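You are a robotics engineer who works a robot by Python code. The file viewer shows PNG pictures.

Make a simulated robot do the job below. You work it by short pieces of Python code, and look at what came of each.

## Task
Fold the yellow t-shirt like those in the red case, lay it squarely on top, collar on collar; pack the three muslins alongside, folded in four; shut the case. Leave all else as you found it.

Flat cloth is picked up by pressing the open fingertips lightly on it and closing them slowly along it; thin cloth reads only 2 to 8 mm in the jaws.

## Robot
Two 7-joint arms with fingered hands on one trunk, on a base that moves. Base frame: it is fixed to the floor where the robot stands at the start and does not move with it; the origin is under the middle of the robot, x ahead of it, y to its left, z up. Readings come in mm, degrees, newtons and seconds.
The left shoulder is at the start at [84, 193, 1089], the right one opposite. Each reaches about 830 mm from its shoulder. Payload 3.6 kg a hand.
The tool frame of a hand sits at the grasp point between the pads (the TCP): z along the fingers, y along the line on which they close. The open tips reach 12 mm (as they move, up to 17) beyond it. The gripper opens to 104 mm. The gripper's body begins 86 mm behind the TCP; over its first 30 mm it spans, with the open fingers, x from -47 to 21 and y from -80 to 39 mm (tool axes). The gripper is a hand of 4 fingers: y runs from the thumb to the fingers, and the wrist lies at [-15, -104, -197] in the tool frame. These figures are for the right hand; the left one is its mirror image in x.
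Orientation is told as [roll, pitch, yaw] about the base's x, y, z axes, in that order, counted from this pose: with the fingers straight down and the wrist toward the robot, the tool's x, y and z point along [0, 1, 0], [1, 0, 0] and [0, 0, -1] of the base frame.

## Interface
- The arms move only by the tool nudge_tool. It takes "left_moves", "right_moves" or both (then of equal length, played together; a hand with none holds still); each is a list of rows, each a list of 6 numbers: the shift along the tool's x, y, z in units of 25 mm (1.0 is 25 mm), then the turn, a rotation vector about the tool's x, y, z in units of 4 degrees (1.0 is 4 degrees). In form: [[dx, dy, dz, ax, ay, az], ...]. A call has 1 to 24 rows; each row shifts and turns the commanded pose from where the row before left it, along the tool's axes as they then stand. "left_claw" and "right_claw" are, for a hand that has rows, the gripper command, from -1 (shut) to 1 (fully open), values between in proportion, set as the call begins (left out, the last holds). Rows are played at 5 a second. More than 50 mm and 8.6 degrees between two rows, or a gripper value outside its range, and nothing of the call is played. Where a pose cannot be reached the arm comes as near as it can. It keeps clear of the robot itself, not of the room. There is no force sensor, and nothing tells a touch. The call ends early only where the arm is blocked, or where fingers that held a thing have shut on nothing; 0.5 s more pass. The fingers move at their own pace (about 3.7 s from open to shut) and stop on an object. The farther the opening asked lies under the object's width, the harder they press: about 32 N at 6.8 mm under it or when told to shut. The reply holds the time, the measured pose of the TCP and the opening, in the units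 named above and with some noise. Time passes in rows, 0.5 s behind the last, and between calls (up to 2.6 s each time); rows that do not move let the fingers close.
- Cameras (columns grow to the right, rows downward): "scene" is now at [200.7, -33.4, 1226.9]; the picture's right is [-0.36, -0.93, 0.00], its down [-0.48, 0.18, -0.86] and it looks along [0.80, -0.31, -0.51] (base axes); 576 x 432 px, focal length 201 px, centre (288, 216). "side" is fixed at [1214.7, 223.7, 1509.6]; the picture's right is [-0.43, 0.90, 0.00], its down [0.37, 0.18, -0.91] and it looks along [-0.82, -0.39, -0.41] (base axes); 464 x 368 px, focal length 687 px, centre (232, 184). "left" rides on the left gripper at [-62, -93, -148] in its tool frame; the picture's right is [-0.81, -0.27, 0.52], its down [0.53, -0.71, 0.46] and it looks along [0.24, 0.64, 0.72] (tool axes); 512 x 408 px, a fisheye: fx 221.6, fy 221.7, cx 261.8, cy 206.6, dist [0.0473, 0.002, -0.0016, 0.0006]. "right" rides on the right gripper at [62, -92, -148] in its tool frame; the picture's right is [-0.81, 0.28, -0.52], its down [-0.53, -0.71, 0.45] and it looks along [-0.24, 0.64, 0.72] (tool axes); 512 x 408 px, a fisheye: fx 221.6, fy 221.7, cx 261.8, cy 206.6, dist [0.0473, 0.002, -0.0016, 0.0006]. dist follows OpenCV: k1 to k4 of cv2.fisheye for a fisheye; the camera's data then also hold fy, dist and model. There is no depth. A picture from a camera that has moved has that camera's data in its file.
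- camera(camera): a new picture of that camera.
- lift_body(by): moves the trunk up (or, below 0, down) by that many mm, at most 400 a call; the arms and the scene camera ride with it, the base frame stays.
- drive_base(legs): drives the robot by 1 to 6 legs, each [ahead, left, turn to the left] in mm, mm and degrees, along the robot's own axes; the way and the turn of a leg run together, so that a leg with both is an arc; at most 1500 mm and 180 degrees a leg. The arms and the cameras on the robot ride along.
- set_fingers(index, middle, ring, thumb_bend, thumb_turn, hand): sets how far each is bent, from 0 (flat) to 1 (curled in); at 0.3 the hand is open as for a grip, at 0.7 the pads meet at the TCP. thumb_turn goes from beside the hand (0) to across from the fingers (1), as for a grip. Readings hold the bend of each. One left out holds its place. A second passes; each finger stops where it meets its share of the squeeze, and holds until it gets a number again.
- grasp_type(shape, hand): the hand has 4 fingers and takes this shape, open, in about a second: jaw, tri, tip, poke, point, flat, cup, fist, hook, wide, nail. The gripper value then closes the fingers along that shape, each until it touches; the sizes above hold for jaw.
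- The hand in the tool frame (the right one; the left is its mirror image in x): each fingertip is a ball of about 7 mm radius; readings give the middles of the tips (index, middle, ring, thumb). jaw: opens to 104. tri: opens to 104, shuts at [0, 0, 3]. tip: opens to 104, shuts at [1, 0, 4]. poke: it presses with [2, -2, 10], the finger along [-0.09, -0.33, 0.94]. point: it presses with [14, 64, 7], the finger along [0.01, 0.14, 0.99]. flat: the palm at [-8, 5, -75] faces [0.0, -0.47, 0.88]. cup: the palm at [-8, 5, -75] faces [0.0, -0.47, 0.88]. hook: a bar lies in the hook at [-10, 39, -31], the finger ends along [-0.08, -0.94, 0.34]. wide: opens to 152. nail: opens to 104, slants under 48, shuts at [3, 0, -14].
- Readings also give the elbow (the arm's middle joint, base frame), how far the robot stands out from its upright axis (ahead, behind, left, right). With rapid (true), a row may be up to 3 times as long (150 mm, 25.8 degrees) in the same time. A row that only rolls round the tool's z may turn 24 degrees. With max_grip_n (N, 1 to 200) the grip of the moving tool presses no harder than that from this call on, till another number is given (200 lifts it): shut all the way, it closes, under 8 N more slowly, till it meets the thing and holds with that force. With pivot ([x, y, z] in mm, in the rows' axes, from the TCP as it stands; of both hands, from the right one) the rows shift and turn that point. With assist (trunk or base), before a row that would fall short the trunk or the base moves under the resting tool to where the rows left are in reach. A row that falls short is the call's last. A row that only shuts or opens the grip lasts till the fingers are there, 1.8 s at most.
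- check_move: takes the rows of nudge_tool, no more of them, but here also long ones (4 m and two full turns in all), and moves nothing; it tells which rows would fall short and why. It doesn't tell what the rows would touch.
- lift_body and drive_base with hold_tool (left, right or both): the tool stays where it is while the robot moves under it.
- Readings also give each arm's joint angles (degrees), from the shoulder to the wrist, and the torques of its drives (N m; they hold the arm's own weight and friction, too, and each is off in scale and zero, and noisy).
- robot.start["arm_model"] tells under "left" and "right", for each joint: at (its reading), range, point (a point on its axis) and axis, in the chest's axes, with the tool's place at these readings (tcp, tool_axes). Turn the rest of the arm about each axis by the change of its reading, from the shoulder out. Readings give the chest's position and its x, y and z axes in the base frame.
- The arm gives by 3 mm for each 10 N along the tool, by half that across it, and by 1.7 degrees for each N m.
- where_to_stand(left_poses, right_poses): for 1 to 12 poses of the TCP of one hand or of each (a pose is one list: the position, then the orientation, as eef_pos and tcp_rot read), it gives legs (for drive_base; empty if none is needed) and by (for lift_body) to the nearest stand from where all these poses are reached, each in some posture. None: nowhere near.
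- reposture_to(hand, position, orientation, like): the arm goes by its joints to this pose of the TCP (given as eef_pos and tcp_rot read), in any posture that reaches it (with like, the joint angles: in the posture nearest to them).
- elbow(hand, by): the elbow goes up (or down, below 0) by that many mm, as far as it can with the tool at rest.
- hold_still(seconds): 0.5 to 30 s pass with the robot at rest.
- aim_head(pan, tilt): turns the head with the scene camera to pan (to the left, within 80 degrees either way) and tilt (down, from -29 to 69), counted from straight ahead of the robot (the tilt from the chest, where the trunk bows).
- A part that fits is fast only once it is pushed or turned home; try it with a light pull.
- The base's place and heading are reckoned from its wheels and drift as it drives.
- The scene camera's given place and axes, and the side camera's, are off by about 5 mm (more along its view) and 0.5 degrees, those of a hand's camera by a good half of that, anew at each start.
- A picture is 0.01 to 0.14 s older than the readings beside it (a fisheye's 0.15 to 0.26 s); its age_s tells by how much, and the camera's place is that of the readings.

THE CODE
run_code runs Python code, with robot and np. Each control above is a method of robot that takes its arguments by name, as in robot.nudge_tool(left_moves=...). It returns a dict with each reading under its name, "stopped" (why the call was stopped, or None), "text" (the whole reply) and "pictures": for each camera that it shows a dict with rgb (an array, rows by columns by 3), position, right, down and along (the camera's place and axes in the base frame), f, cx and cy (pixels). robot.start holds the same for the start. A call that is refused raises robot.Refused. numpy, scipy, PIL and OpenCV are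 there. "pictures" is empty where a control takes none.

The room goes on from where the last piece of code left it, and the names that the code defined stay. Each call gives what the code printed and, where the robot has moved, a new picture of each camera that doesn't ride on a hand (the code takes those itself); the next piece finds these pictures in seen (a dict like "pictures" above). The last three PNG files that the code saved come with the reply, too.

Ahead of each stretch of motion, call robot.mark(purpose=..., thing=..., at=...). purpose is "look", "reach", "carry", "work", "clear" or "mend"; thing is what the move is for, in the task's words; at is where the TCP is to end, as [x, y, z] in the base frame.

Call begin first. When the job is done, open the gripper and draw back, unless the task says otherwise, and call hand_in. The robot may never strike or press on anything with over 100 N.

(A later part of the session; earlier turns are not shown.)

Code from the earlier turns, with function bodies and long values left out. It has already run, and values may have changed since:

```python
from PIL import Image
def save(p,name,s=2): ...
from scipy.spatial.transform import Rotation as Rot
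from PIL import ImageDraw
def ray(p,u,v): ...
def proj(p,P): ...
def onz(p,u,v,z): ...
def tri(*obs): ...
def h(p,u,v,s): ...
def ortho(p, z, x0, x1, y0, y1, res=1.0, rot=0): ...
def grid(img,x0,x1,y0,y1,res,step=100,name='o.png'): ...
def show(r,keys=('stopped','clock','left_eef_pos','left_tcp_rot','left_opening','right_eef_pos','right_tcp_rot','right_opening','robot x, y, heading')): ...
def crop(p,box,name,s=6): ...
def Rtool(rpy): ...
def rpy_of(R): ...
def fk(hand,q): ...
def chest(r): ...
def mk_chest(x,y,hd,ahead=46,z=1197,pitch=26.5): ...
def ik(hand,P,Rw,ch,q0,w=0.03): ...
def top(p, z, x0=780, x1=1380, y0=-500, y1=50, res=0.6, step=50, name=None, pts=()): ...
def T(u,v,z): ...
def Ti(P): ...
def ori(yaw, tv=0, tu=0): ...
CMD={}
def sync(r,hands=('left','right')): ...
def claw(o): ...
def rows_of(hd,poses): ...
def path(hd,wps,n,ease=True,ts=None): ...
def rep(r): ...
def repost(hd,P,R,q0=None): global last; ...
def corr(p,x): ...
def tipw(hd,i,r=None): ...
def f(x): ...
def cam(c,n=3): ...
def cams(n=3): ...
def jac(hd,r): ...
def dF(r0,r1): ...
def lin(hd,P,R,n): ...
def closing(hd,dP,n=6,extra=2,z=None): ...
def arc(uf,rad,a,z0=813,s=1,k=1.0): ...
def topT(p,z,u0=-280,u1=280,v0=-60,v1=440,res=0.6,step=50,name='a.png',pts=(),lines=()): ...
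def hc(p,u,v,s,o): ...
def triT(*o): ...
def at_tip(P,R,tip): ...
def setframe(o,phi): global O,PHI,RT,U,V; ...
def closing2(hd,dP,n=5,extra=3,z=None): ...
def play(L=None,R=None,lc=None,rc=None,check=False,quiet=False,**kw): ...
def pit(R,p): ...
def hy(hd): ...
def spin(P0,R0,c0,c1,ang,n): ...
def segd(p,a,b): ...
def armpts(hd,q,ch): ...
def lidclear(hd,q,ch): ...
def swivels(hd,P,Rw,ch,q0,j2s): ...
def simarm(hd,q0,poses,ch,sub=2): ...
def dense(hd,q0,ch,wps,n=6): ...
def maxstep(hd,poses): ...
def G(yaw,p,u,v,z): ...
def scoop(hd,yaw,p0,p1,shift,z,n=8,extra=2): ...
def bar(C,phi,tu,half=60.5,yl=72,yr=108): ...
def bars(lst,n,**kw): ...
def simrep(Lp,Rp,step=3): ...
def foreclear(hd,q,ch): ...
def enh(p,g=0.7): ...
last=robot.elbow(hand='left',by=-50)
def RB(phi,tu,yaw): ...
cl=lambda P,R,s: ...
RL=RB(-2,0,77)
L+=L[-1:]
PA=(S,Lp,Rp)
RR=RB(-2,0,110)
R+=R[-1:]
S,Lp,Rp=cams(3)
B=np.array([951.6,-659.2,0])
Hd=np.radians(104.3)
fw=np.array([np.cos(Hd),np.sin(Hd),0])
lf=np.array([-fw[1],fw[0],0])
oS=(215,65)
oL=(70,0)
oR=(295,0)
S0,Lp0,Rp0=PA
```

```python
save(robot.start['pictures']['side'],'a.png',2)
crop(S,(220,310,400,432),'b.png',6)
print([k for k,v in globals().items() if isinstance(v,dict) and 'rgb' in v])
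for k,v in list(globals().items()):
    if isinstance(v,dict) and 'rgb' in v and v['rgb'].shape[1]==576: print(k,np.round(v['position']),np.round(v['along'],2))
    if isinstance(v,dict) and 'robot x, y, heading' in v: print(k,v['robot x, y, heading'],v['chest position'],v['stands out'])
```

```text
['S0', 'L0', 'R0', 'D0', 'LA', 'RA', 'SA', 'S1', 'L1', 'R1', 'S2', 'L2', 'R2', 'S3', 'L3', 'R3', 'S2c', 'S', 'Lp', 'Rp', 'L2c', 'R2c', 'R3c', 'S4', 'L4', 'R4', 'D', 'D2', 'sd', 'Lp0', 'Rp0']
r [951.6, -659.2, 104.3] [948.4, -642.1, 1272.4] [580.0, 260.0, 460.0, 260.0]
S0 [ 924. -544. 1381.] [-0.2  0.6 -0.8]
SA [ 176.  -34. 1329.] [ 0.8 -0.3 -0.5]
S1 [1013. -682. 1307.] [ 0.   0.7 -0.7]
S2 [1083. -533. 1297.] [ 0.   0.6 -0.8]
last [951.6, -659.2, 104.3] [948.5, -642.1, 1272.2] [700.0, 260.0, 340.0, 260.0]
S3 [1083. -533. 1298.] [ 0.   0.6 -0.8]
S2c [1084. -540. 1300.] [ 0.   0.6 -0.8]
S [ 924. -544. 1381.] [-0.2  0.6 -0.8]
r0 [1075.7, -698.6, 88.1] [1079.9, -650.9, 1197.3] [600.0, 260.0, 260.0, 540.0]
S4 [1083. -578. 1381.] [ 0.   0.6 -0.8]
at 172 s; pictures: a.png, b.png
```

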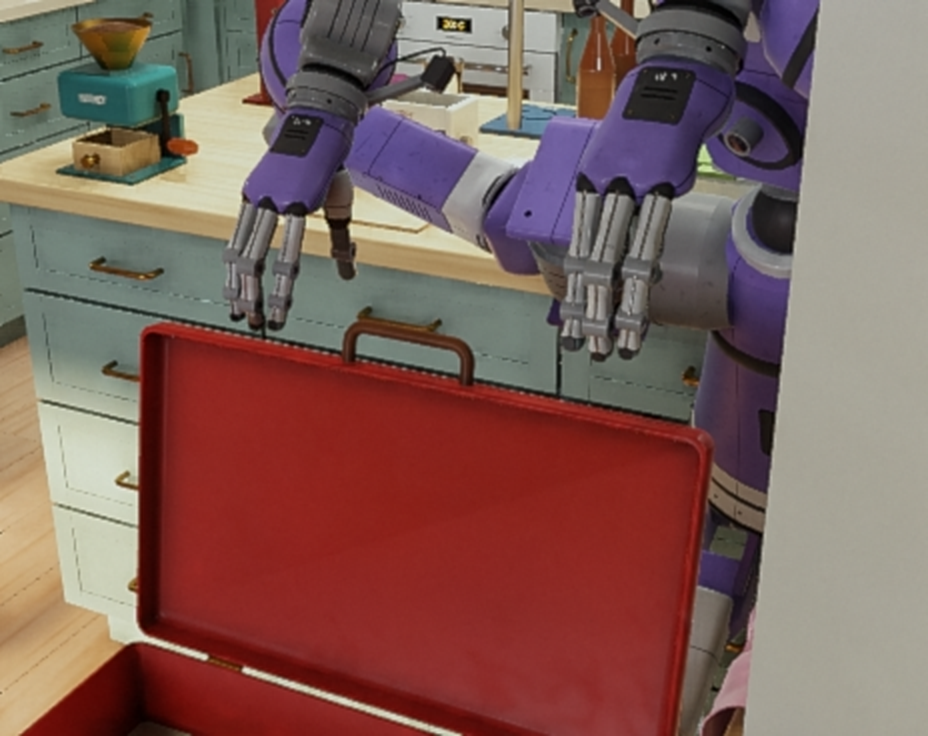

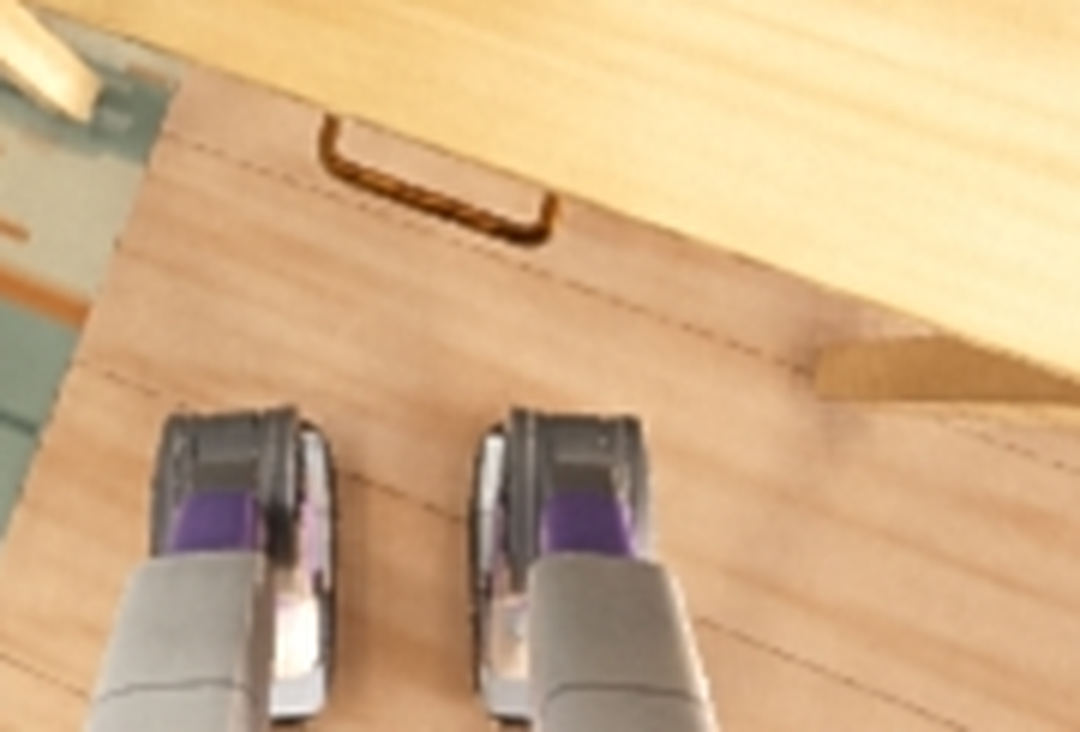

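```python
def rail(x): return np.array([x,102-0.0332*(x-794),1130.])
def railpose(x,tu,hh,yaw=90,dy=0):
    R_=RB(-1.9,tu,yaw); return (rail(x)-R_[:,2]*(hh+3.5)+R_[:,1]*dy,R_)   # hh: height of the tip balls over the rail's axis
def tofrom(b0,b1):
    # rigid map of points riding with the base from stand b0 to stand b1
    Rz=Rot.from_euler('z',b1[2]-b0[2],degrees=True).as_matrix()
    return lambda P,R_:(Rz@(np.array(P)-[b0[0],b0[1],0])+[b1[0],b1[1],0],Rz@R_)
def simrep(hd,q0,poses,ch,every=4):
    sm=simarm(hd,q0,poses,ch)
    print(hd,'maxerr %.1f'%max(e for q,e in sm),'fore',min(foreclear(hd,q,ch) for q,e in sm),'lid',min(lidclear(hd,q,ch) for q,e in sm),'q',sm[-1][0].round(),'el',armpts(hd,sm[-1][0],ch)[1].round(),'j4min',round(min(q[3] for q,e in sm)))
    return sm[-1][0]
b0=last['robot x, y, heading']; ch0=chest(last)
for b1 in([890,-612,100],[880,-605,96],[860,-605,100],[920,-600,102]):
    ch1=mk_chest(*b1,17.5,1272,17); back=tofrom(b1,b0); print(b1)
    for hd,x in(('left',585),('right',765)):
        pre=railpose(x,33,70); p0=back(*pre)
        q=simrep(hd,last[hd+'_joint angles'],dense(hd,last[hd+'_joint angles'],ch0,[(CMD[hd][0]+[0,0,60],CMD[hd][1]),((CMD[hd][0]*.5+p0[0]*.5)+[15,-30,60],p0[1]),p0],4),ch0)
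        q=simrep(hd,q,dense(hd,q,ch1,[railpose(x,33,0)],3),ch1); print('   pre at old stand',p0[0].round())
```

```text
[890, -612, 100]
left maxerr 0.1 fore 79 lid 74 q [ 74.  14. -10.  78.  25. -63.  -3.] el [ 623. -427. 1125.] j4min 63
left maxerr 0.0 fore 92 lid 90 q [ 74.  11. -11.  65.  25. -50.  -7.] el [ 593. -350. 1123.] j4min 65
   pre at old stand [ 595.   -3. 1192.]
right maxerr 0.1 fore 284 lid 197 q [ 89.   3. -54.  76.  -3. -84.  59.] el [1046. -284. 1184.] j4min 61
right maxerr 0.0 fore 295 lid 264 q [ 86.   2. -56.  64.  -6. -72.  63.] el [1006. -252. 1170.] j4min 64
   pre at old stand [ 775.    4. 1192.]
[880, -605, 96]
left maxerr 0.1 fore 79 lid 74 q [ 70.  18.  -7.  85.  24. -66.  -0.] el [ 605. -447. 1111.] j4min 63
left maxerr 0.0 fore 79 lid 79 q [ 69.  15.  -9.  73.  24. -54.  -4.] el [ 581. -342. 1104.] j4min 73
   pre at old stand [ 561.  -35. 1192.]
right maxerr 0.1 fore 284 lid 197 q [ 89.  -0. -55.  75.  -3. -83.  58.] el [1029. -290. 1185.] j4min 61
right maxerr 0.0 fore 295 lid 264 q [ 86.  -2. -57.  63.  -6. -71.  62.] el [1002. -257. 1171.] j4min 63
   pre at old stand [ 740.  -15. 1192.]
[860, -605, 100]
left maxerr 0.1 fore 79 lid 74 q [ 73.  11. -11.  82.  21. -65.   1.] el [ 636. -426. 1116.] j4min 63
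left maxerr 0.0 fore 75 lid 75 q [ 72.   9. -12.  70.  21. -52.  -3.] el [ 575. -345. 1111.] j4min 70
   pre at old stand [ 626.   -8. 1192.]
right maxerr 0.1 fore 284 lid 197 q [ 87.   8. -53.  84.  -2. -86.  58.] el [1075. -280. 1174.] j4min 61
right maxerr 0.0 fore 295 lid 264 q [ 84.   7. -56.  73.  -5. -75.  61.] el [1007. -244. 1158.] j4min 73
   pre at old stand [ 805.   -0. 1192.]
[920, -600, 102]
left maxerr 0.1 fore 79 lid 74 q [ 75.  15.  -9.  76.  29. -62.  -6.] el [ 617. -429. 1128.] j4min 63
left maxerr 0.0 fore 105 lid 90 q [ 75.  12. -10.  63.  29. -50. -11.] el [ 609. -349. 1126.] j4min 63
   pre at old stand [ 589.   -4. 1192.]
right maxerr 0.1 fore 284 lid 197 q [ 89.   1. -55.  75.  -5. -87.  61.] el [1036. -287. 1186.] j4min 61
right maxerr 0.0 fore 295 lid 264 q [ 86.  -0. -57.  64.  -7. -75.  65.] el [1015. -238. 1171.] j4min 64
   pre at old stand [ 769.   -3. 1192.]
at 172 s; pictures: none, as the robot has not moved
```

```python
for hd,x in(('left',585),('right',765)):
    pre=railpose(x,33,70)
    q=simrep(hd,last[hd+'_joint angles'],dense(hd,last[hd+'_joint angles'],ch0,[(CMD[hd][0]+[0,0,60],CMD[hd][1]),(np.array([x+10,-40,1100]),pre[1]),pre,railpose(x,33,0)],4),ch0)
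    q=simrep(hd,q,dense(hd,q,ch0,[railpose(x+275,33,70),railpose(x+275,33,0)],4),ch0)
    for b1 in([1060,-630,90],[1060,-650,90],[1030,-620,88],[1100,-650,92]):
        simrep(hd,q,dense(hd,q,mk_chest(*b1,17.5,1272,17),[railpose(x+535,33,0)],6),mk_chest(*b1,17.5,1272,17))
```

```text
left maxerr 11.8 fore 77 lid 74 q [ 99.   2.  17.  12.  25. -31. -45.] el [ 660. -375. 1251.] j4min 12
left maxerr 0.3 fore 187 lid 154 q [ 83. -20. -12.  41.  -7. -40.  11.] el [ 794. -375. 1175.] j4min 41
left maxerr 0.0 fore 441 lid 441 q [ 71. -21. -14.  64. -27. -55.  24.] el [ 987. -343. 1120.] j4min 47
left maxerr 0.0 fore 447 lid 447 q [ 76. -21. -13.  55. -27. -51.  27.] el [ 985. -351. 1140.] j4min 45
left maxerr 0.0 fore 413 lid 413 q [ 70. -22. -15.  64. -31. -57.  27.] el [ 974. -335. 1118.] j4min 47
left maxerr 0.0 fore 479 lid 479 q [ 74. -19. -13.  59. -22. -52.  21.] el [1003. -355. 1130.] j4min 45
right maxerr 0.1 fore 284 lid 197 q [ 98. -12. -56.  25.  -7. -54.  67.] el [ 968. -309. 1232.] j4min 25
right maxerr 0.1 fore 364 lid 331 q [ 75.  36. -43.  86.   8. -64.  52.] el [1233. -305. 1146.] j4min 59
right maxerr 0.0 fore 801 lid 777 q [ 76.  38. -44.  84.  21. -52.  40.] el [1428. -360. 1153.] j4min 84
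right maxerr 0.0 fore 802 lid 777 q [ 79.  35. -45.  77.  22. -49.  38.] el [1415. -368. 1159.] j4min 77
right maxerr 0.0 fore 773 lid 773 q [ 76.  39. -44.  84.  25. -50.  38.] el [1414. -367. 1155.] j4min 84
right maxerr 0.0 fore 813 lid 777 q [ 78.  34. -45.  81.  17. -54.  42.] el [1439. -355. 1153.] j4min 81
at 172 s; pictures: none, as the robot has not moved
```

```python
qL0=np.array([75,15,-10,63,29,-50,-11.]);qR0=np.array([80,15,-50,70,0,-65,55.])
for b1 in([985,-595,96],[965,-595,96],[965,-600,99],[1000,-595,96],[985,-595,93]):
    ch1=mk_chest(*b1,17.5,1272,17); out=[]
    for hd,q0,xs in(('left',qL0,(585,860,1120)),('right',qR0,(765,1040,1300))):
        for x in xs:
            for hh in (0,):
                q,e,a,el=ik(hd,*railpose(x,33,hh),ch1,q0); out.append('%s%d e%.0f j4=%.0f j2=%.0f'%(hd[0],x,e,q[3],q[1]))
    print(b1,out)
```

```text
[985, -595, 96] ['l585 e0 j4=63 j2=25', 'l860 e0 j4=84 j2=7', 'l1120 e0 j4=52 j2=-18', 'r765 e1 j4=28 j2=-23', 'r1040 e0 j4=94 j2=26', 'r1300 e0 j4=95 j2=61']
[965, -595, 96] ['l585 e0 j4=67 j2=24', 'l860 e0 j4=83 j2=5', 'l1120 e0 j4=45 j2=-22', 'r765 e0 j4=40 j2=-17', 'r1040 e0 j4=95 j2=28', 'r1300 e0 j4=93 j2=63']
[965, -600, 99] ['l585 e0 j4=61 j2=21', 'l860 e0 j4=78 j2=3', 'l1120 e4 j4=41 j2=-23', 'r765 e0 j4=44 j2=-12', 'r1040 e0 j4=97 j2=32', 'r1300 e0 j4=94 j2=67']
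[1000, -595, 96] ['l585 e0 j4=60 j2=26', 'l860 e0 j4=84 j2=8', 'l1120 e0 j4=56 j2=-16', 'r765 e6 j4=28 j2=-23', 'r1040 e0 j4=92 j2=23', 'r1300 e0 j4=96 j2=60']
[985, -595, 93] ['l585 e0 j4=67 j2=29', 'l860 e0 j4=87 j2=9', 'l1120 e0 j4=56 j2=-15', 'r765 e7 j4=31 j2=-23', 'r1040 e0 j4=91 j2=22', 'r1300 e0 j4=93 j2=57']
at 172 s; pictures: none, as the robot has not moved
```

```python
preL=railpose(588,33,105); preR=railpose(766,33,105)
L=path('left',[(CMD['left'][0]+[1,0,45],CMD['left'][1]),([612,-85,1020],RB(-2,14,82)),([598,-20,1160],RB(-2,28,88)),preL],17)
R=path('right',[(CMD['right'][0]+[0,0,45],CMD['right'][1]),([748,-90,1020],RB(-2,14,103)),([762,-25,1160],RB(-2,28,93)),preR],17)
print(maxstep('left',L),preL[0],[np.linalg.norm(cl(*a,-1)-cl(*b,1)).round() for a,b in zip(L,R)])
simrep('left',last['left_joint angles'],L,chest(last));simrep('right',last['right_joint angles'],R,chest(last))
robot.mark(purpose='reach',thing='pink muslin',at=[766,45,1220])
play(L,R,quiet=True)
S,Lp,Rp=cams(4); PB=(S,Lp,Rp); rep(last)
crop(enh(S),(205,160,305,250),'a.png',10); save(Lp,'l.png',2); save(Rp,'r.png',2)
```

```text
(np.float64(31.660790580792806), np.float64(3.517915596645788)) [ 586.    49.8 1221. ] [np.float64(53.0), np.float64(52.0), np.float64(51.0), np.float64(49.0), np.float64(49.0), np.float64(49.0), np.float64(49.0), np.float64(49.0), np.float64(49.0), np.float64(50.0), np.float64(50.0), np.float64(49.0), np.float64(49.0), np.float64(51.0), np.float64(52.0), np.float64(53.0), np.float64(54.0)]
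left maxerr 0.0 fore 79 lid 74 q [ 89.  11. -10.  52.  33. -54. -15.] el [ 630. -394. 1198.] j4min 52
right maxerr 0.0 fore 283 lid 197 q [ 97.  -4. -54.  56.  -3. -78.  60.] el [1007. -289. 1230.] j4min 56
t=176.1 stopped=None
 left uvz=[ 586.1   49.8 1220.7] err=[ 0.1  0.  -0.3] ang=0.2 open=102.3 q=[89.4, 12.2, -13.5, 51.9, 35.2, -53.7, -13.9] el=[ 624. -396. 1199.]
   tips=[[-6.0, 58.2, 2.4], [11.3, 60.1, 3.9], [27.3, 61.0, 0.5], [-0.6, -60.1, 2.8]] tq=[18.18, 0.75, 2.24, 6.33, -0.03, 0.93, 0.34]
 right uvz=[ 766.2   45.7 1220.3] err=[ 2.2  1.8 -0.7] ang=0.1 open=104.0 q=[100.4, -1.8, -61.2, 56.1, 3.5, -78.1, 64.0] el=[1017. -283. 1243.]
   tips=[[5.9, 57.7, 2.8], [-11.3, 59.5, 4.3], [-27.2, 59.8, 0.4], [-0.4, -59.2, 1.5]] tq=[18.07, -1.14, 5.36, 3.85, -1.31, 0.44, -0.02] 
 chest [948.4, -641.5, 1271.7] [951.6, -659.2, 104.3]
at 176 s; pictures: scene, side, a.png, l.png, r.png
```

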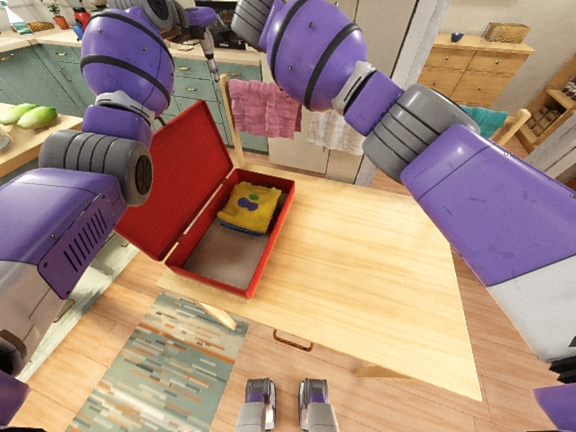

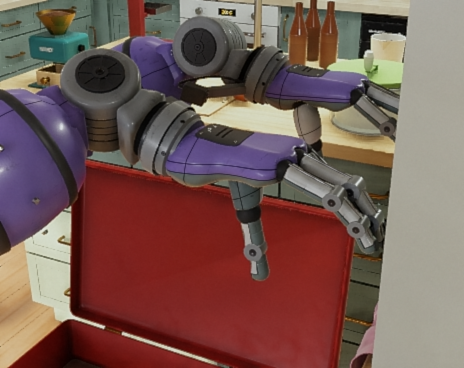

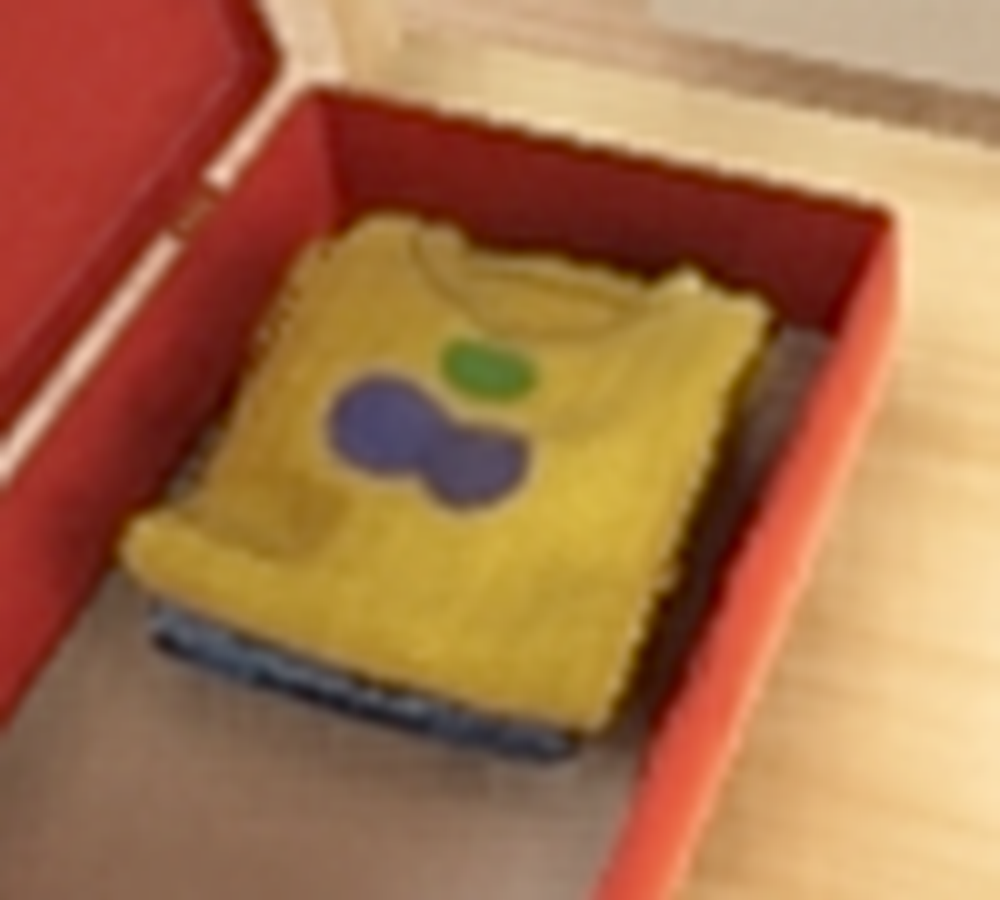

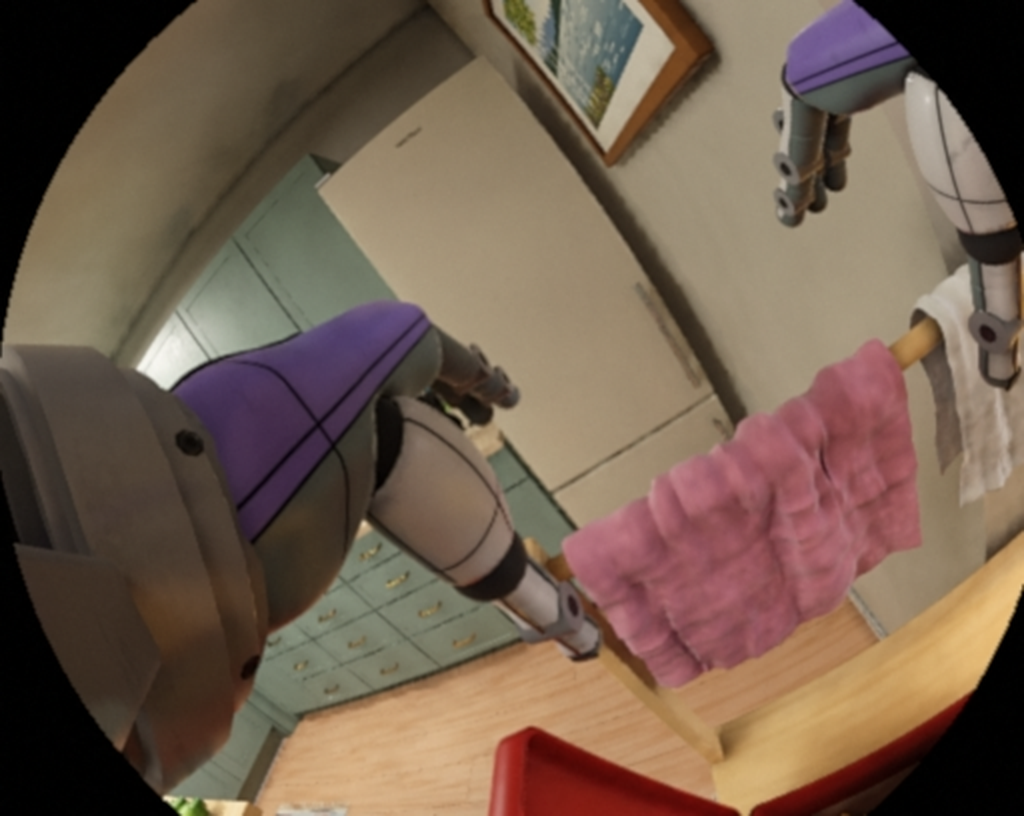

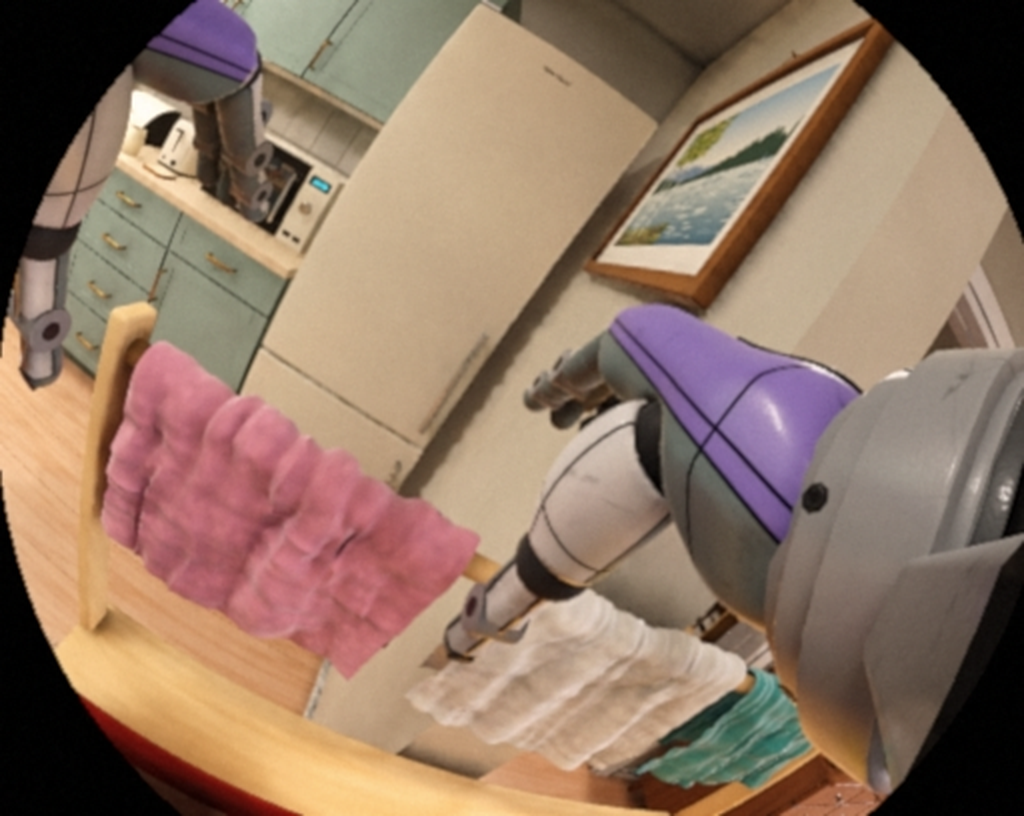

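```python
print('picture',tri(h(Lp,610,165,2),h(Rp,585,267,2)),tri(h(Lp,712,52,2),h(Rp,705,308,2)))
S0,Lp0,Rp0=PA
print('white back BL',tri(h(Lp,943,475,2),hc(Rp0,575,770,5,(295,0))))
print('white front BL',tri(h(Lp,961,505,2),hc(Rp0,547,795,5,(295,0)),h(Rp,405,692,2)))
print('pink front BR',tri(h(Lp,920,545,2),h(Rp,348,680,2)))
print('teal front BL',tri(h(Rp,637,770,2),hc(S0,677,367,4,(215,65))))
print('teal front BR',tri(h(Rp,765,788,2),hc(S0,992,417,4,(215,65))))
def mark_pts(p,pts,name,box,s):
    im=Image.fromarray(p['rgb']).crop(box); im=im.resize((im.width*s,im.height*s),Image.LANCZOS); d=ImageDraw.Draw(im)
    for P in pts:
        u,v=proj(p,P); u=(u-box[0]+.5)*s; v=(v-box[1]+.5)*s; d.ellipse([u-2,v-2,u+2,v+2],fill=(0,0,255))
    im.save(name)
ring=lambda x,r=9:[rail(x)+r*np.array([0,np.cos(a),np.sin(a)]) for a in np.linspace(0,2*np.pi,16,endpoint=False)]
pts=ring(548)+ring(800)+ring(828)+ring(1070)
mark_pts(Lp,pts,'a.png',(400,120,512,280),7); mark_pts(Rp,pts,'b.png',(40,140,420,400),3)
top(enh(S),860,540,820,-280,40,0.4,step=20,name='c.png')
```

```text
picture (array([ 913. ,  912.5, 1383. ]), [1.2, 1.2]) (array([ 930.4,  343.2, 1382.2]), [1.6, 1.5])
white back BL (array([ 826.4,  117.2, 1004.5]), [0.4, 0.3])
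white front BL (array([822.9,  98.2, 988.2]), [1.7, 0.5, 1.9])
pink front BR (array([772.9,  89.1, 992.3]), [0.3, 0.3])
teal front BL (array([1089.3,   83.1,  978.4]), [0.8, 0.6])
teal front BR (array([1310.8,   56.5,  994.7]), [1.2, 1.4])
at 176 s; pictures: a.png, b.png, c.png
```

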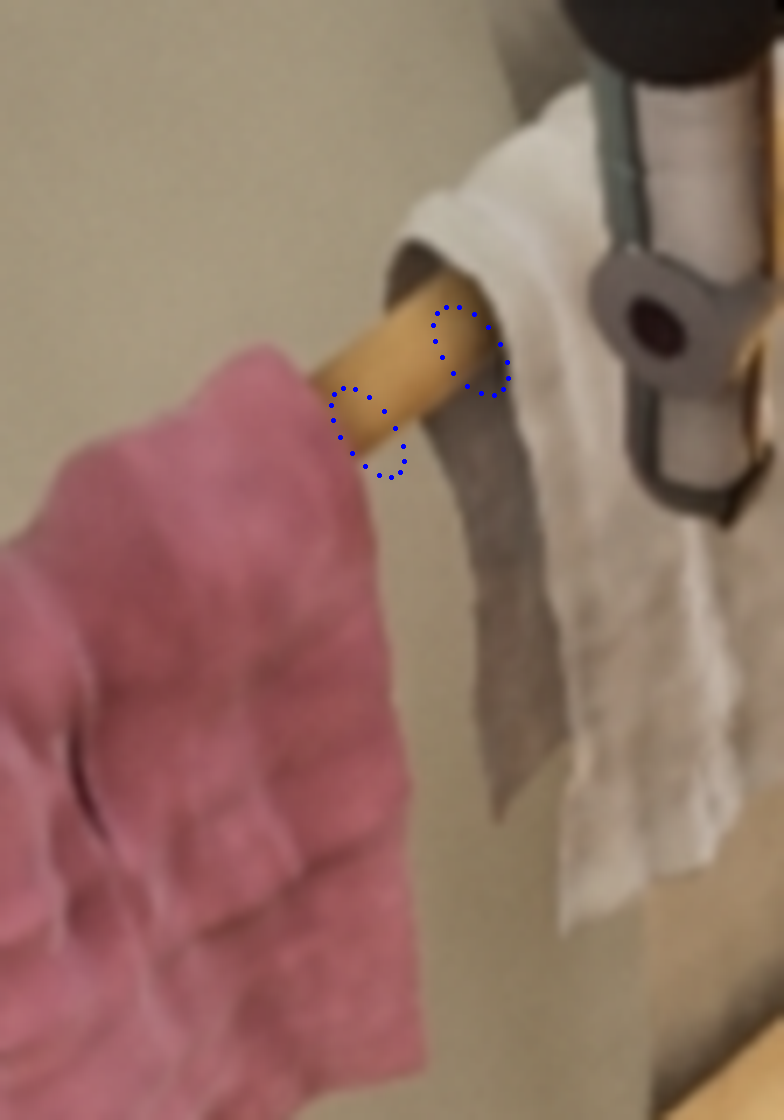

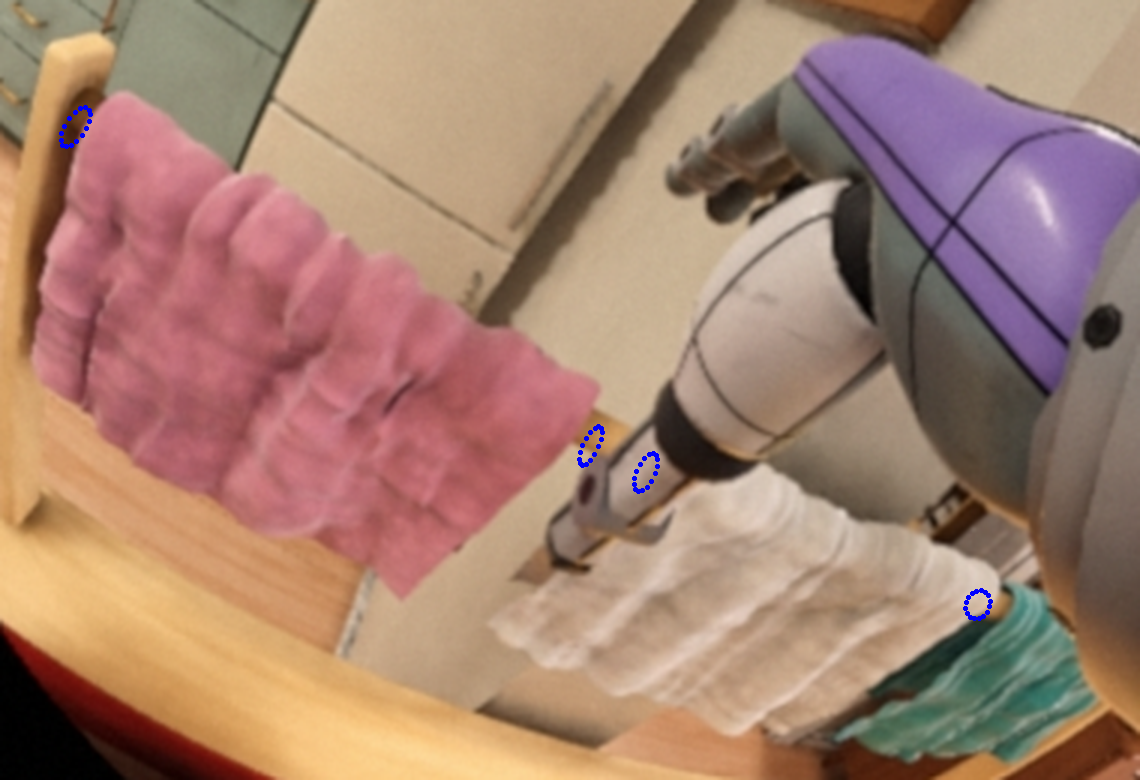

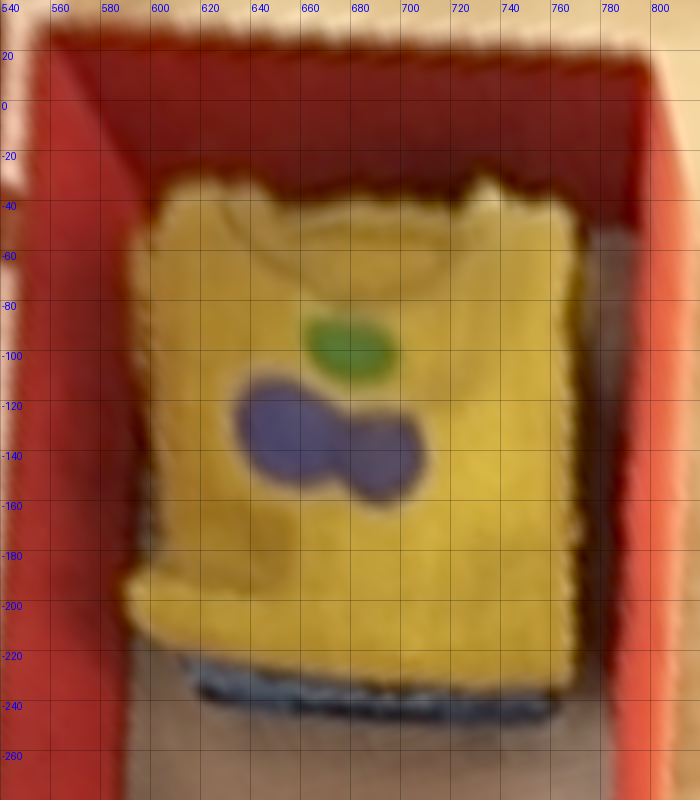

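```python
def railfit(obs,slope=-0.0332,zfix=None):
    d=np.array([1,slope,0]); A=[];b=[]
    for p,u,v in obs:
        n=np.cross(ray(p,u,v),d); n/=np.linalg.norm(n); A.append(n[1:]); b.append(n@p['position']-n[0]*794)
    A=np.array(A);b=np.array(b)
    if zfix is not None: y=np.linalg.lstsq(A[:,:1],b-A[:,1]*zfix,rcond=None)[0][0]; s=np.array([y,zfix])
    else: s=np.linalg.lstsq(A,b,rcond=None)[0]
    return s.round(1),(A@s-b).round(1)
print(railfit([hc(Lp,400,370,7,(400,120)),hc(Rp,80,118,3,(40,140)),hc(Rp0,800,553,5,(295,0)),hc(Rp0,328,45,5,(295,0)),hc(Lp0,97,303,4,(70,0)),hc(S0,367,120,4,(215,65)),hc(S0,748,169,4,(215,65)),hc(S0,1178,226,4,(215,65)),h(Lp,557,567,2)]))
for (p,u,v) in (h(Lp,985,555,2),h(Rp,470,560,2)):
    d=ray(p,u,v); print('wall edge',(p['position']+d*(945-p['position'][0])/d[0]).round())
robot.mark(purpose='reach',thing='pink muslin',at=[766,45,1220])
last=robot.drive_base(legs=[[59.5,-20,-6.8]],hold_tool='both'); rep(last); print(last['text'][:300])
S,Lp,Rp=cams(4); PC=(S,Lp,Rp)
mark_pts(Lp,pts,'a.png',(400,120,512,280),7); mark_pts(Rp,pts,'b.png',(40,140,260,340),5); mark_pts(Lp,pts,'c.png',(240,240,360,360),8)
```

```text
(array([ 106.4, 1130.7]), array([ 2. ,  0.9,  1.4,  2.8, -1.3, -1.8, -2.9, -4.9,  4.8]))
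wall edge [945. 188. 717.]
wall edge [945. 458. 880.]
t=178.1 stopped=None
 left uvz=[ 582.8   46.  1221.2] err=[-3.2 -3.8  0.2] ang=0.4 open=102.3 q=[73.5, 26.4, -5.9, 82.9, 36.0, -67.3, -4.8] el=[ 595. -360. 1134.]
   tips=[[-6.0, 58.2, 2.4], [11.3, 60.1, 3.9], [27.3, 61.0, 0.5], [-0.6, -60.1, 2.8]] tq=[16.06, 3.16, 2.72, 4.73, -0.06, 1.03, 0.21]
 right uvz=[ 762.9   42.2 1220.5] err=[-1.1 -1.7 -0.5] ang=0.4 open=104.0 q=[98.8, -8.9, -63.4, 65.0, 2.6, -86.3, 66.2] el=[1031. -244. 1235.]
   tips=[[5.9, 57.7, 2.8], [-11.3, 59.5, 4.3], [-27.2, 59.8, 0.4], [-0.4, -59.2, 1.5]] tq=[16.1, -1.66, 5.87, 3.15, -1.27, 0.5, -0.08] 
 chest [958.7, -580.4, 1272.0] [963.4, -600.4, 97.9]
clock: 178.1
left_eef_pos: [582.8, 46.0, 1221.2]
left_tcp_rot: [-0.2, -33.2, 88.5]
left_opening: 102.3
left_shape: jaw
left_bend: [0.31, 0.3, 0.3, 0.3, 0.97]
left_fingertips: [[-6.0, 58.2, 2.4], [11.3, 60.1, 3.9], [27.3, 61.0, 0.5], [-0.6, -60.1, 2.8]]
left_joint angles: [73.5, 26.4, -5.9, 82.9, 36.
at 178 s; pictures: scene, side, a.png, b.png, c.png
```

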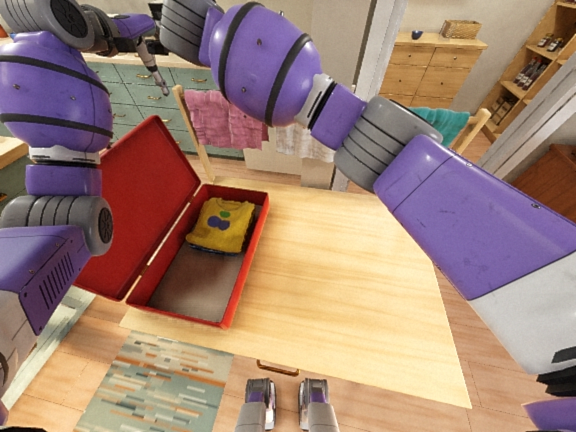

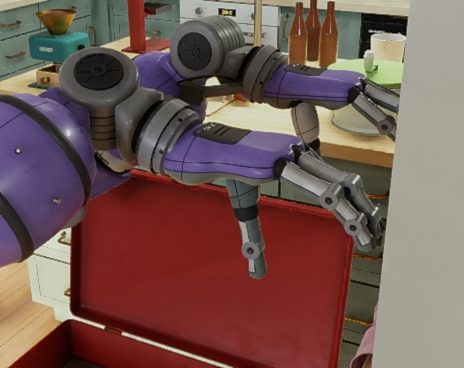

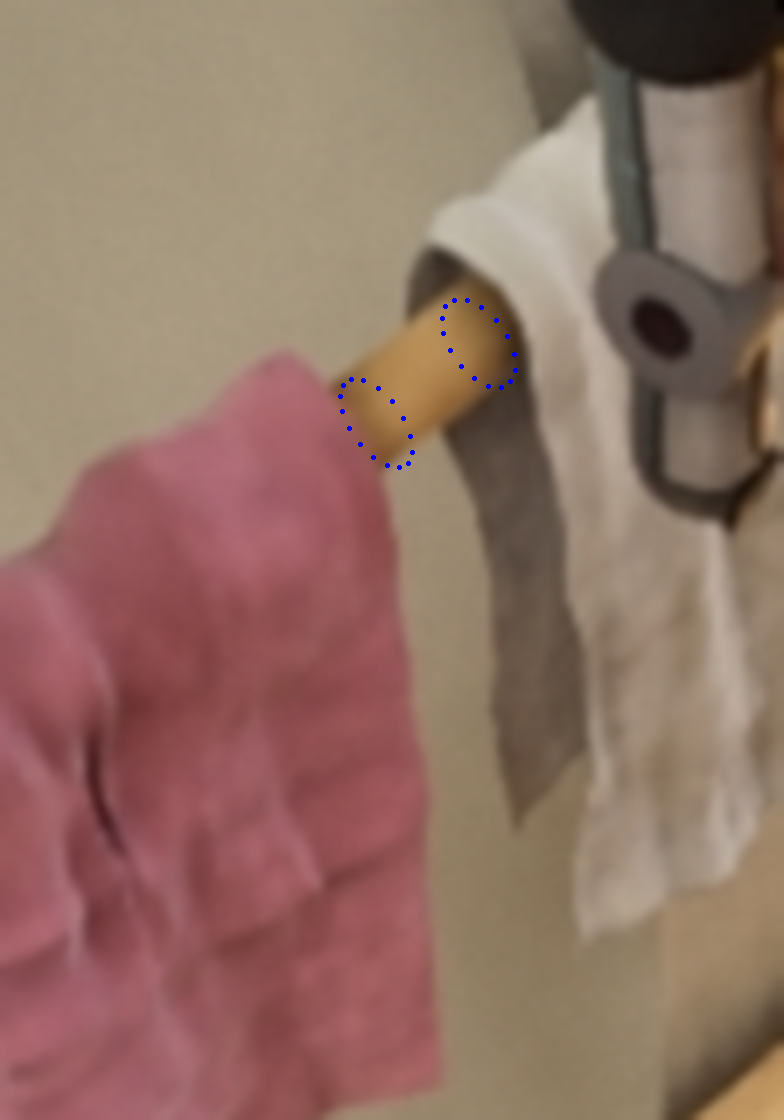

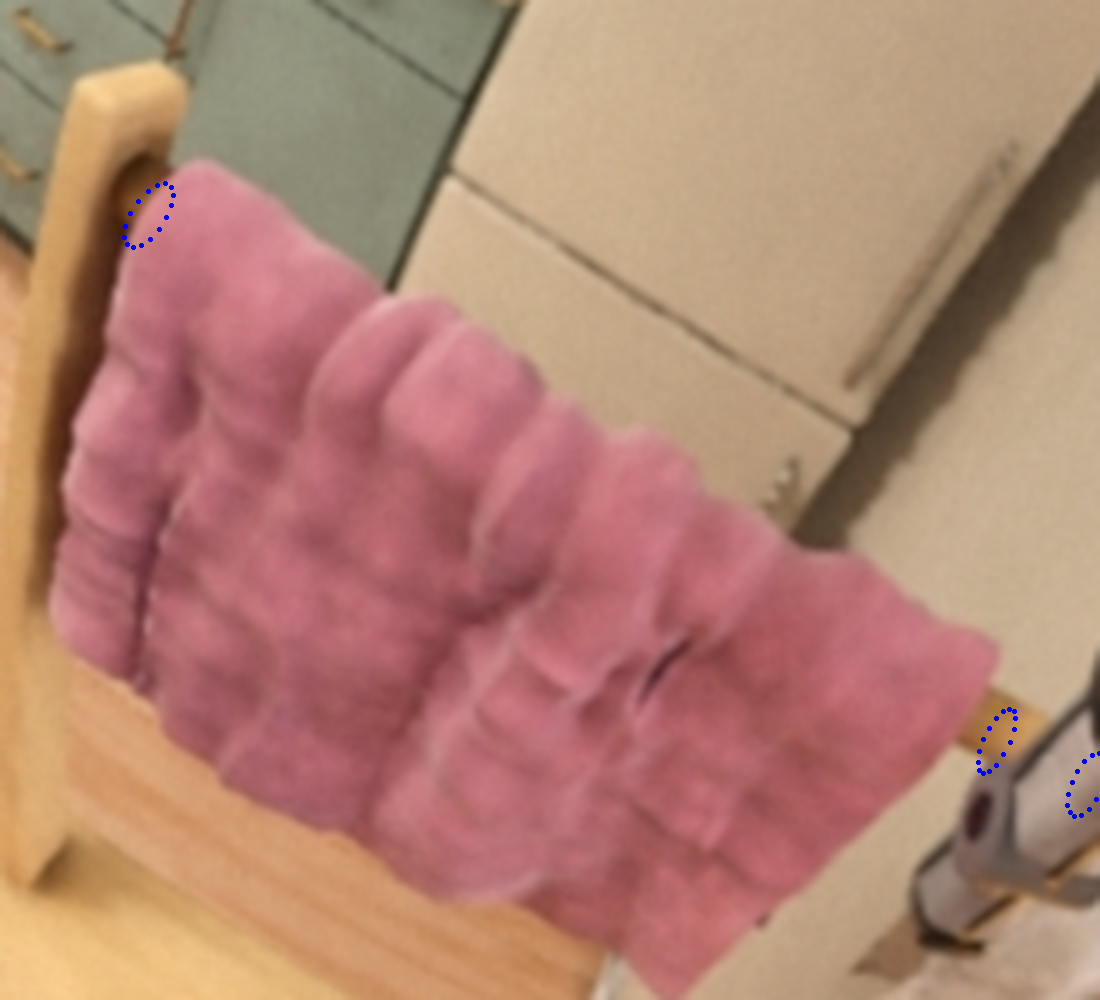

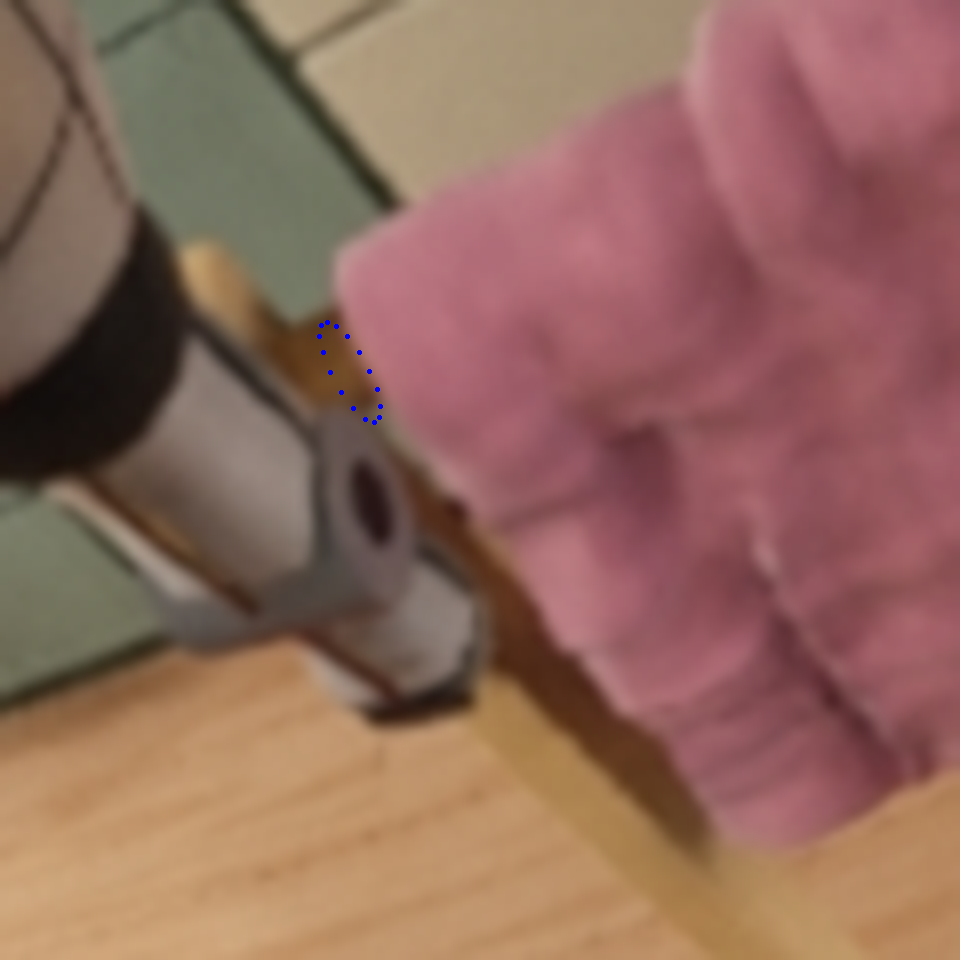

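```python
def rail(x): return np.array([x,104.5-0.0332*(x-794),1130.7])
sync(last)
gL=railpose(583,33,1); gR=railpose(763,33,1)
L=path('left',[railpose(583,33,55),gL],10); R=path('right',[railpose(763,33,55),gR],10)
simrep('left',last['left_joint angles'],L,chest(last));simrep('right',last['right_joint angles'],R,chest(last))
robot.mark(purpose='reach',thing='pink muslin',at=list(map(float,gR[0].round())))
play(L,R,lc=50,rc=50)
S,Lp,Rp=cams(3); save(Lp,'l.png',2); save(Rp,'r.png',2)
```

```text
left maxerr 0.2 fore 107 lid 90 q [ 74.  21.  -8.  62.  37. -50. -15.] el [ 622. -345. 1130.] j4min 62
right maxerr 0.1 fore 294 lid 263 q [ 95. -13. -67.  43.  -1. -67.  71.] el [1007. -258. 1215.] j4min 43
t=180.6 stopped=None
 left uvz=[ 583.1  109.6 1133.6] err=[ 0.2  0.5 -0.9] ang=0.4 open=49.5 q=[73.8, 20.9, -8.4, 62.9, 36.5, -49.6, -14.3] el=[ 622. -345. 1129.]
   tips=[[-5.8, 30.8, 4.5], [11.1, 31.1, 3.7], [27.6, 32.9, -0.6], [0.1, -32.5, 3.6]] tq=[17.06, 1.77, 2.26, 6.38, -0.03, 1.04, 0.28]
 right uvz=[ 762.9  104.1 1133.6] err=[-0.   1.  -0.9] ang=0.3 open=49.5 q=[102.5, -11.6, -85.1, 42.9, 14.9, -65.9, 80.1] el=[1014. -250. 1243.]
   tips=[[5.3, 31.8, 3.8], [-10.7, 31.9, 4.0], [-26.8, 33.5, -0.1], [-0.3, -32.6, 3.7]] tq=[17.49, -1.33, 4.77, 1.45, -1.28, 0.22, -0.02] 
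 chest [958.8, -579.4, 1271.7] [963.4, -600.2, 97.9]
at 181 s; pictures: scene, side, l.png, r.png
```

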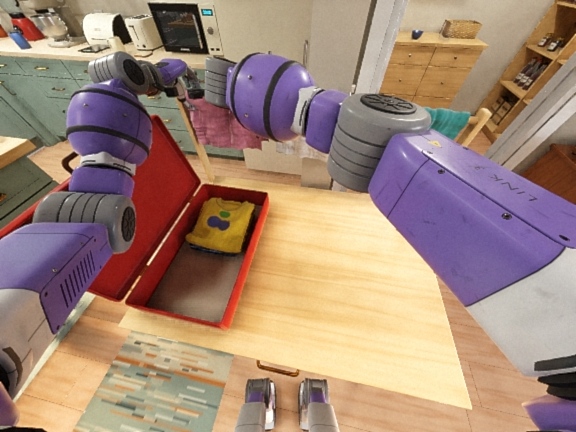

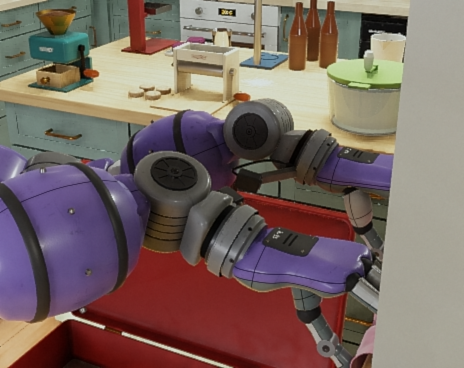

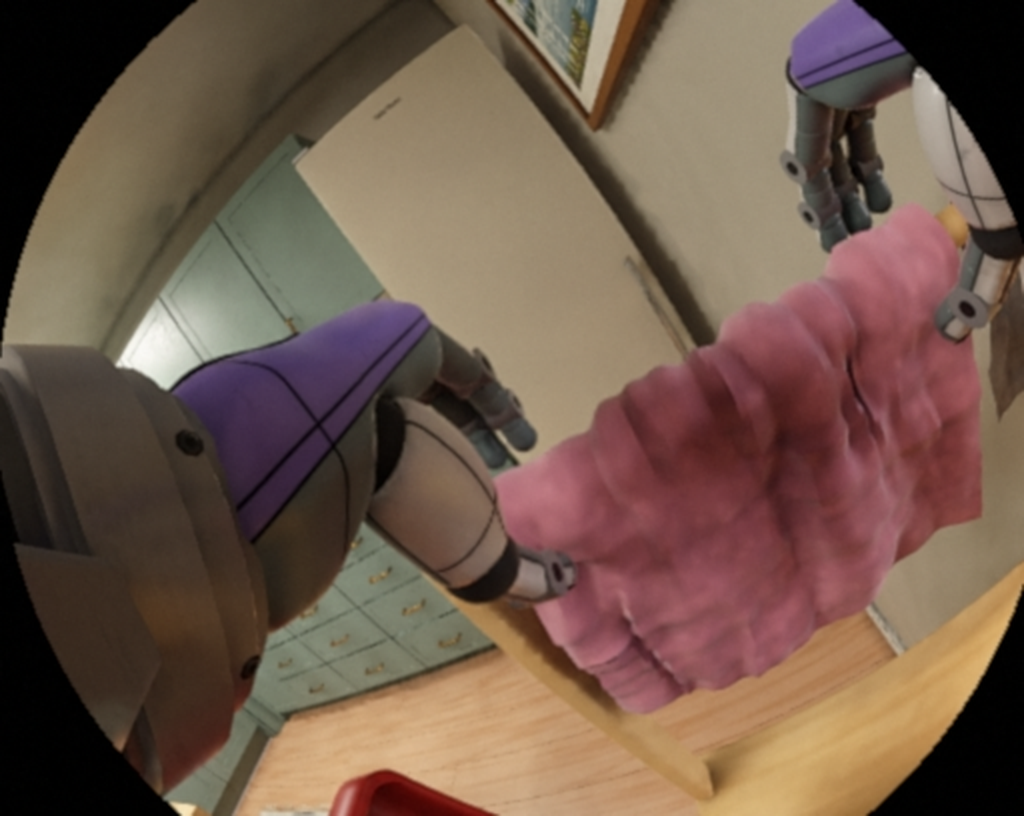

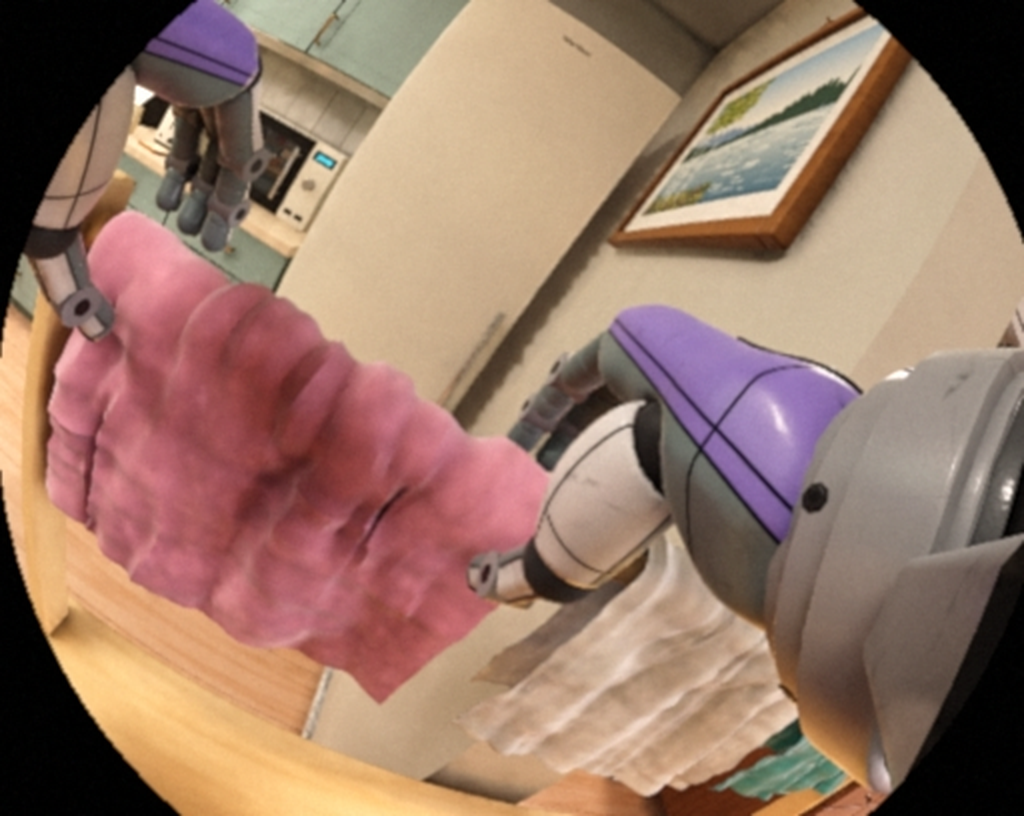

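```python
hs=[1,1,1,1,1,2,4.5,7.5,10,12.5,14.5,16.5,18,20,20]
L=[railpose(583,33,a) for a in hs]; R=[railpose(763,33,a) for a in hs]
play(L,R,lc=0,rc=0,max_grip_n=8)
S,Lp,Rp=cams(3); save(Lp,'l.png',2); save(Rp,'r.png',2)
```

```text
t=185.9 stopped=None
 left uvz=[ 582.7   99.5 1150.3] err=[ 0.1  0.8 -0.1] ang=0.3 open=4.3 q=[73.6, 21.9, -8.1, 66.9, 36.0, -53.1, -12.3] el=[ 617. -348. 1129.]
   tips=[[-6.8, 7.2, 3.5], [11.3, 7.3, 3.3], [26.6, 6.9, -1.0], [-0.5, -6.3, 2.4]] tq=[16.55, 2.48, 2.54, 5.91, 0.01, 1.04, 0.21]
 right uvz=[ 762.5   94.1 1150.7] err=[-0.1  1.4  0.3] ang=0.2 open=2.6 q=[103.7, -10.0, -84.0, 47.9, 15.4, -69.8, 79.5] el=[1022. -246. 1250.]
   tips=[[5.8, 3.3, 4.1], [-11.6, 5.9, 2.9], [-26.8, 8.0, -0.9], [0.3, -8.8, 2.0]] tq=[17.19, -1.62, 5.25, 0.8, -1.25, 0.35, -0.06] 
 chest [958.8, -579.3, 1271.7] [963.4, -600.2, 97.9]
at 186 s; pictures: scene, side, l.png, r.png
```

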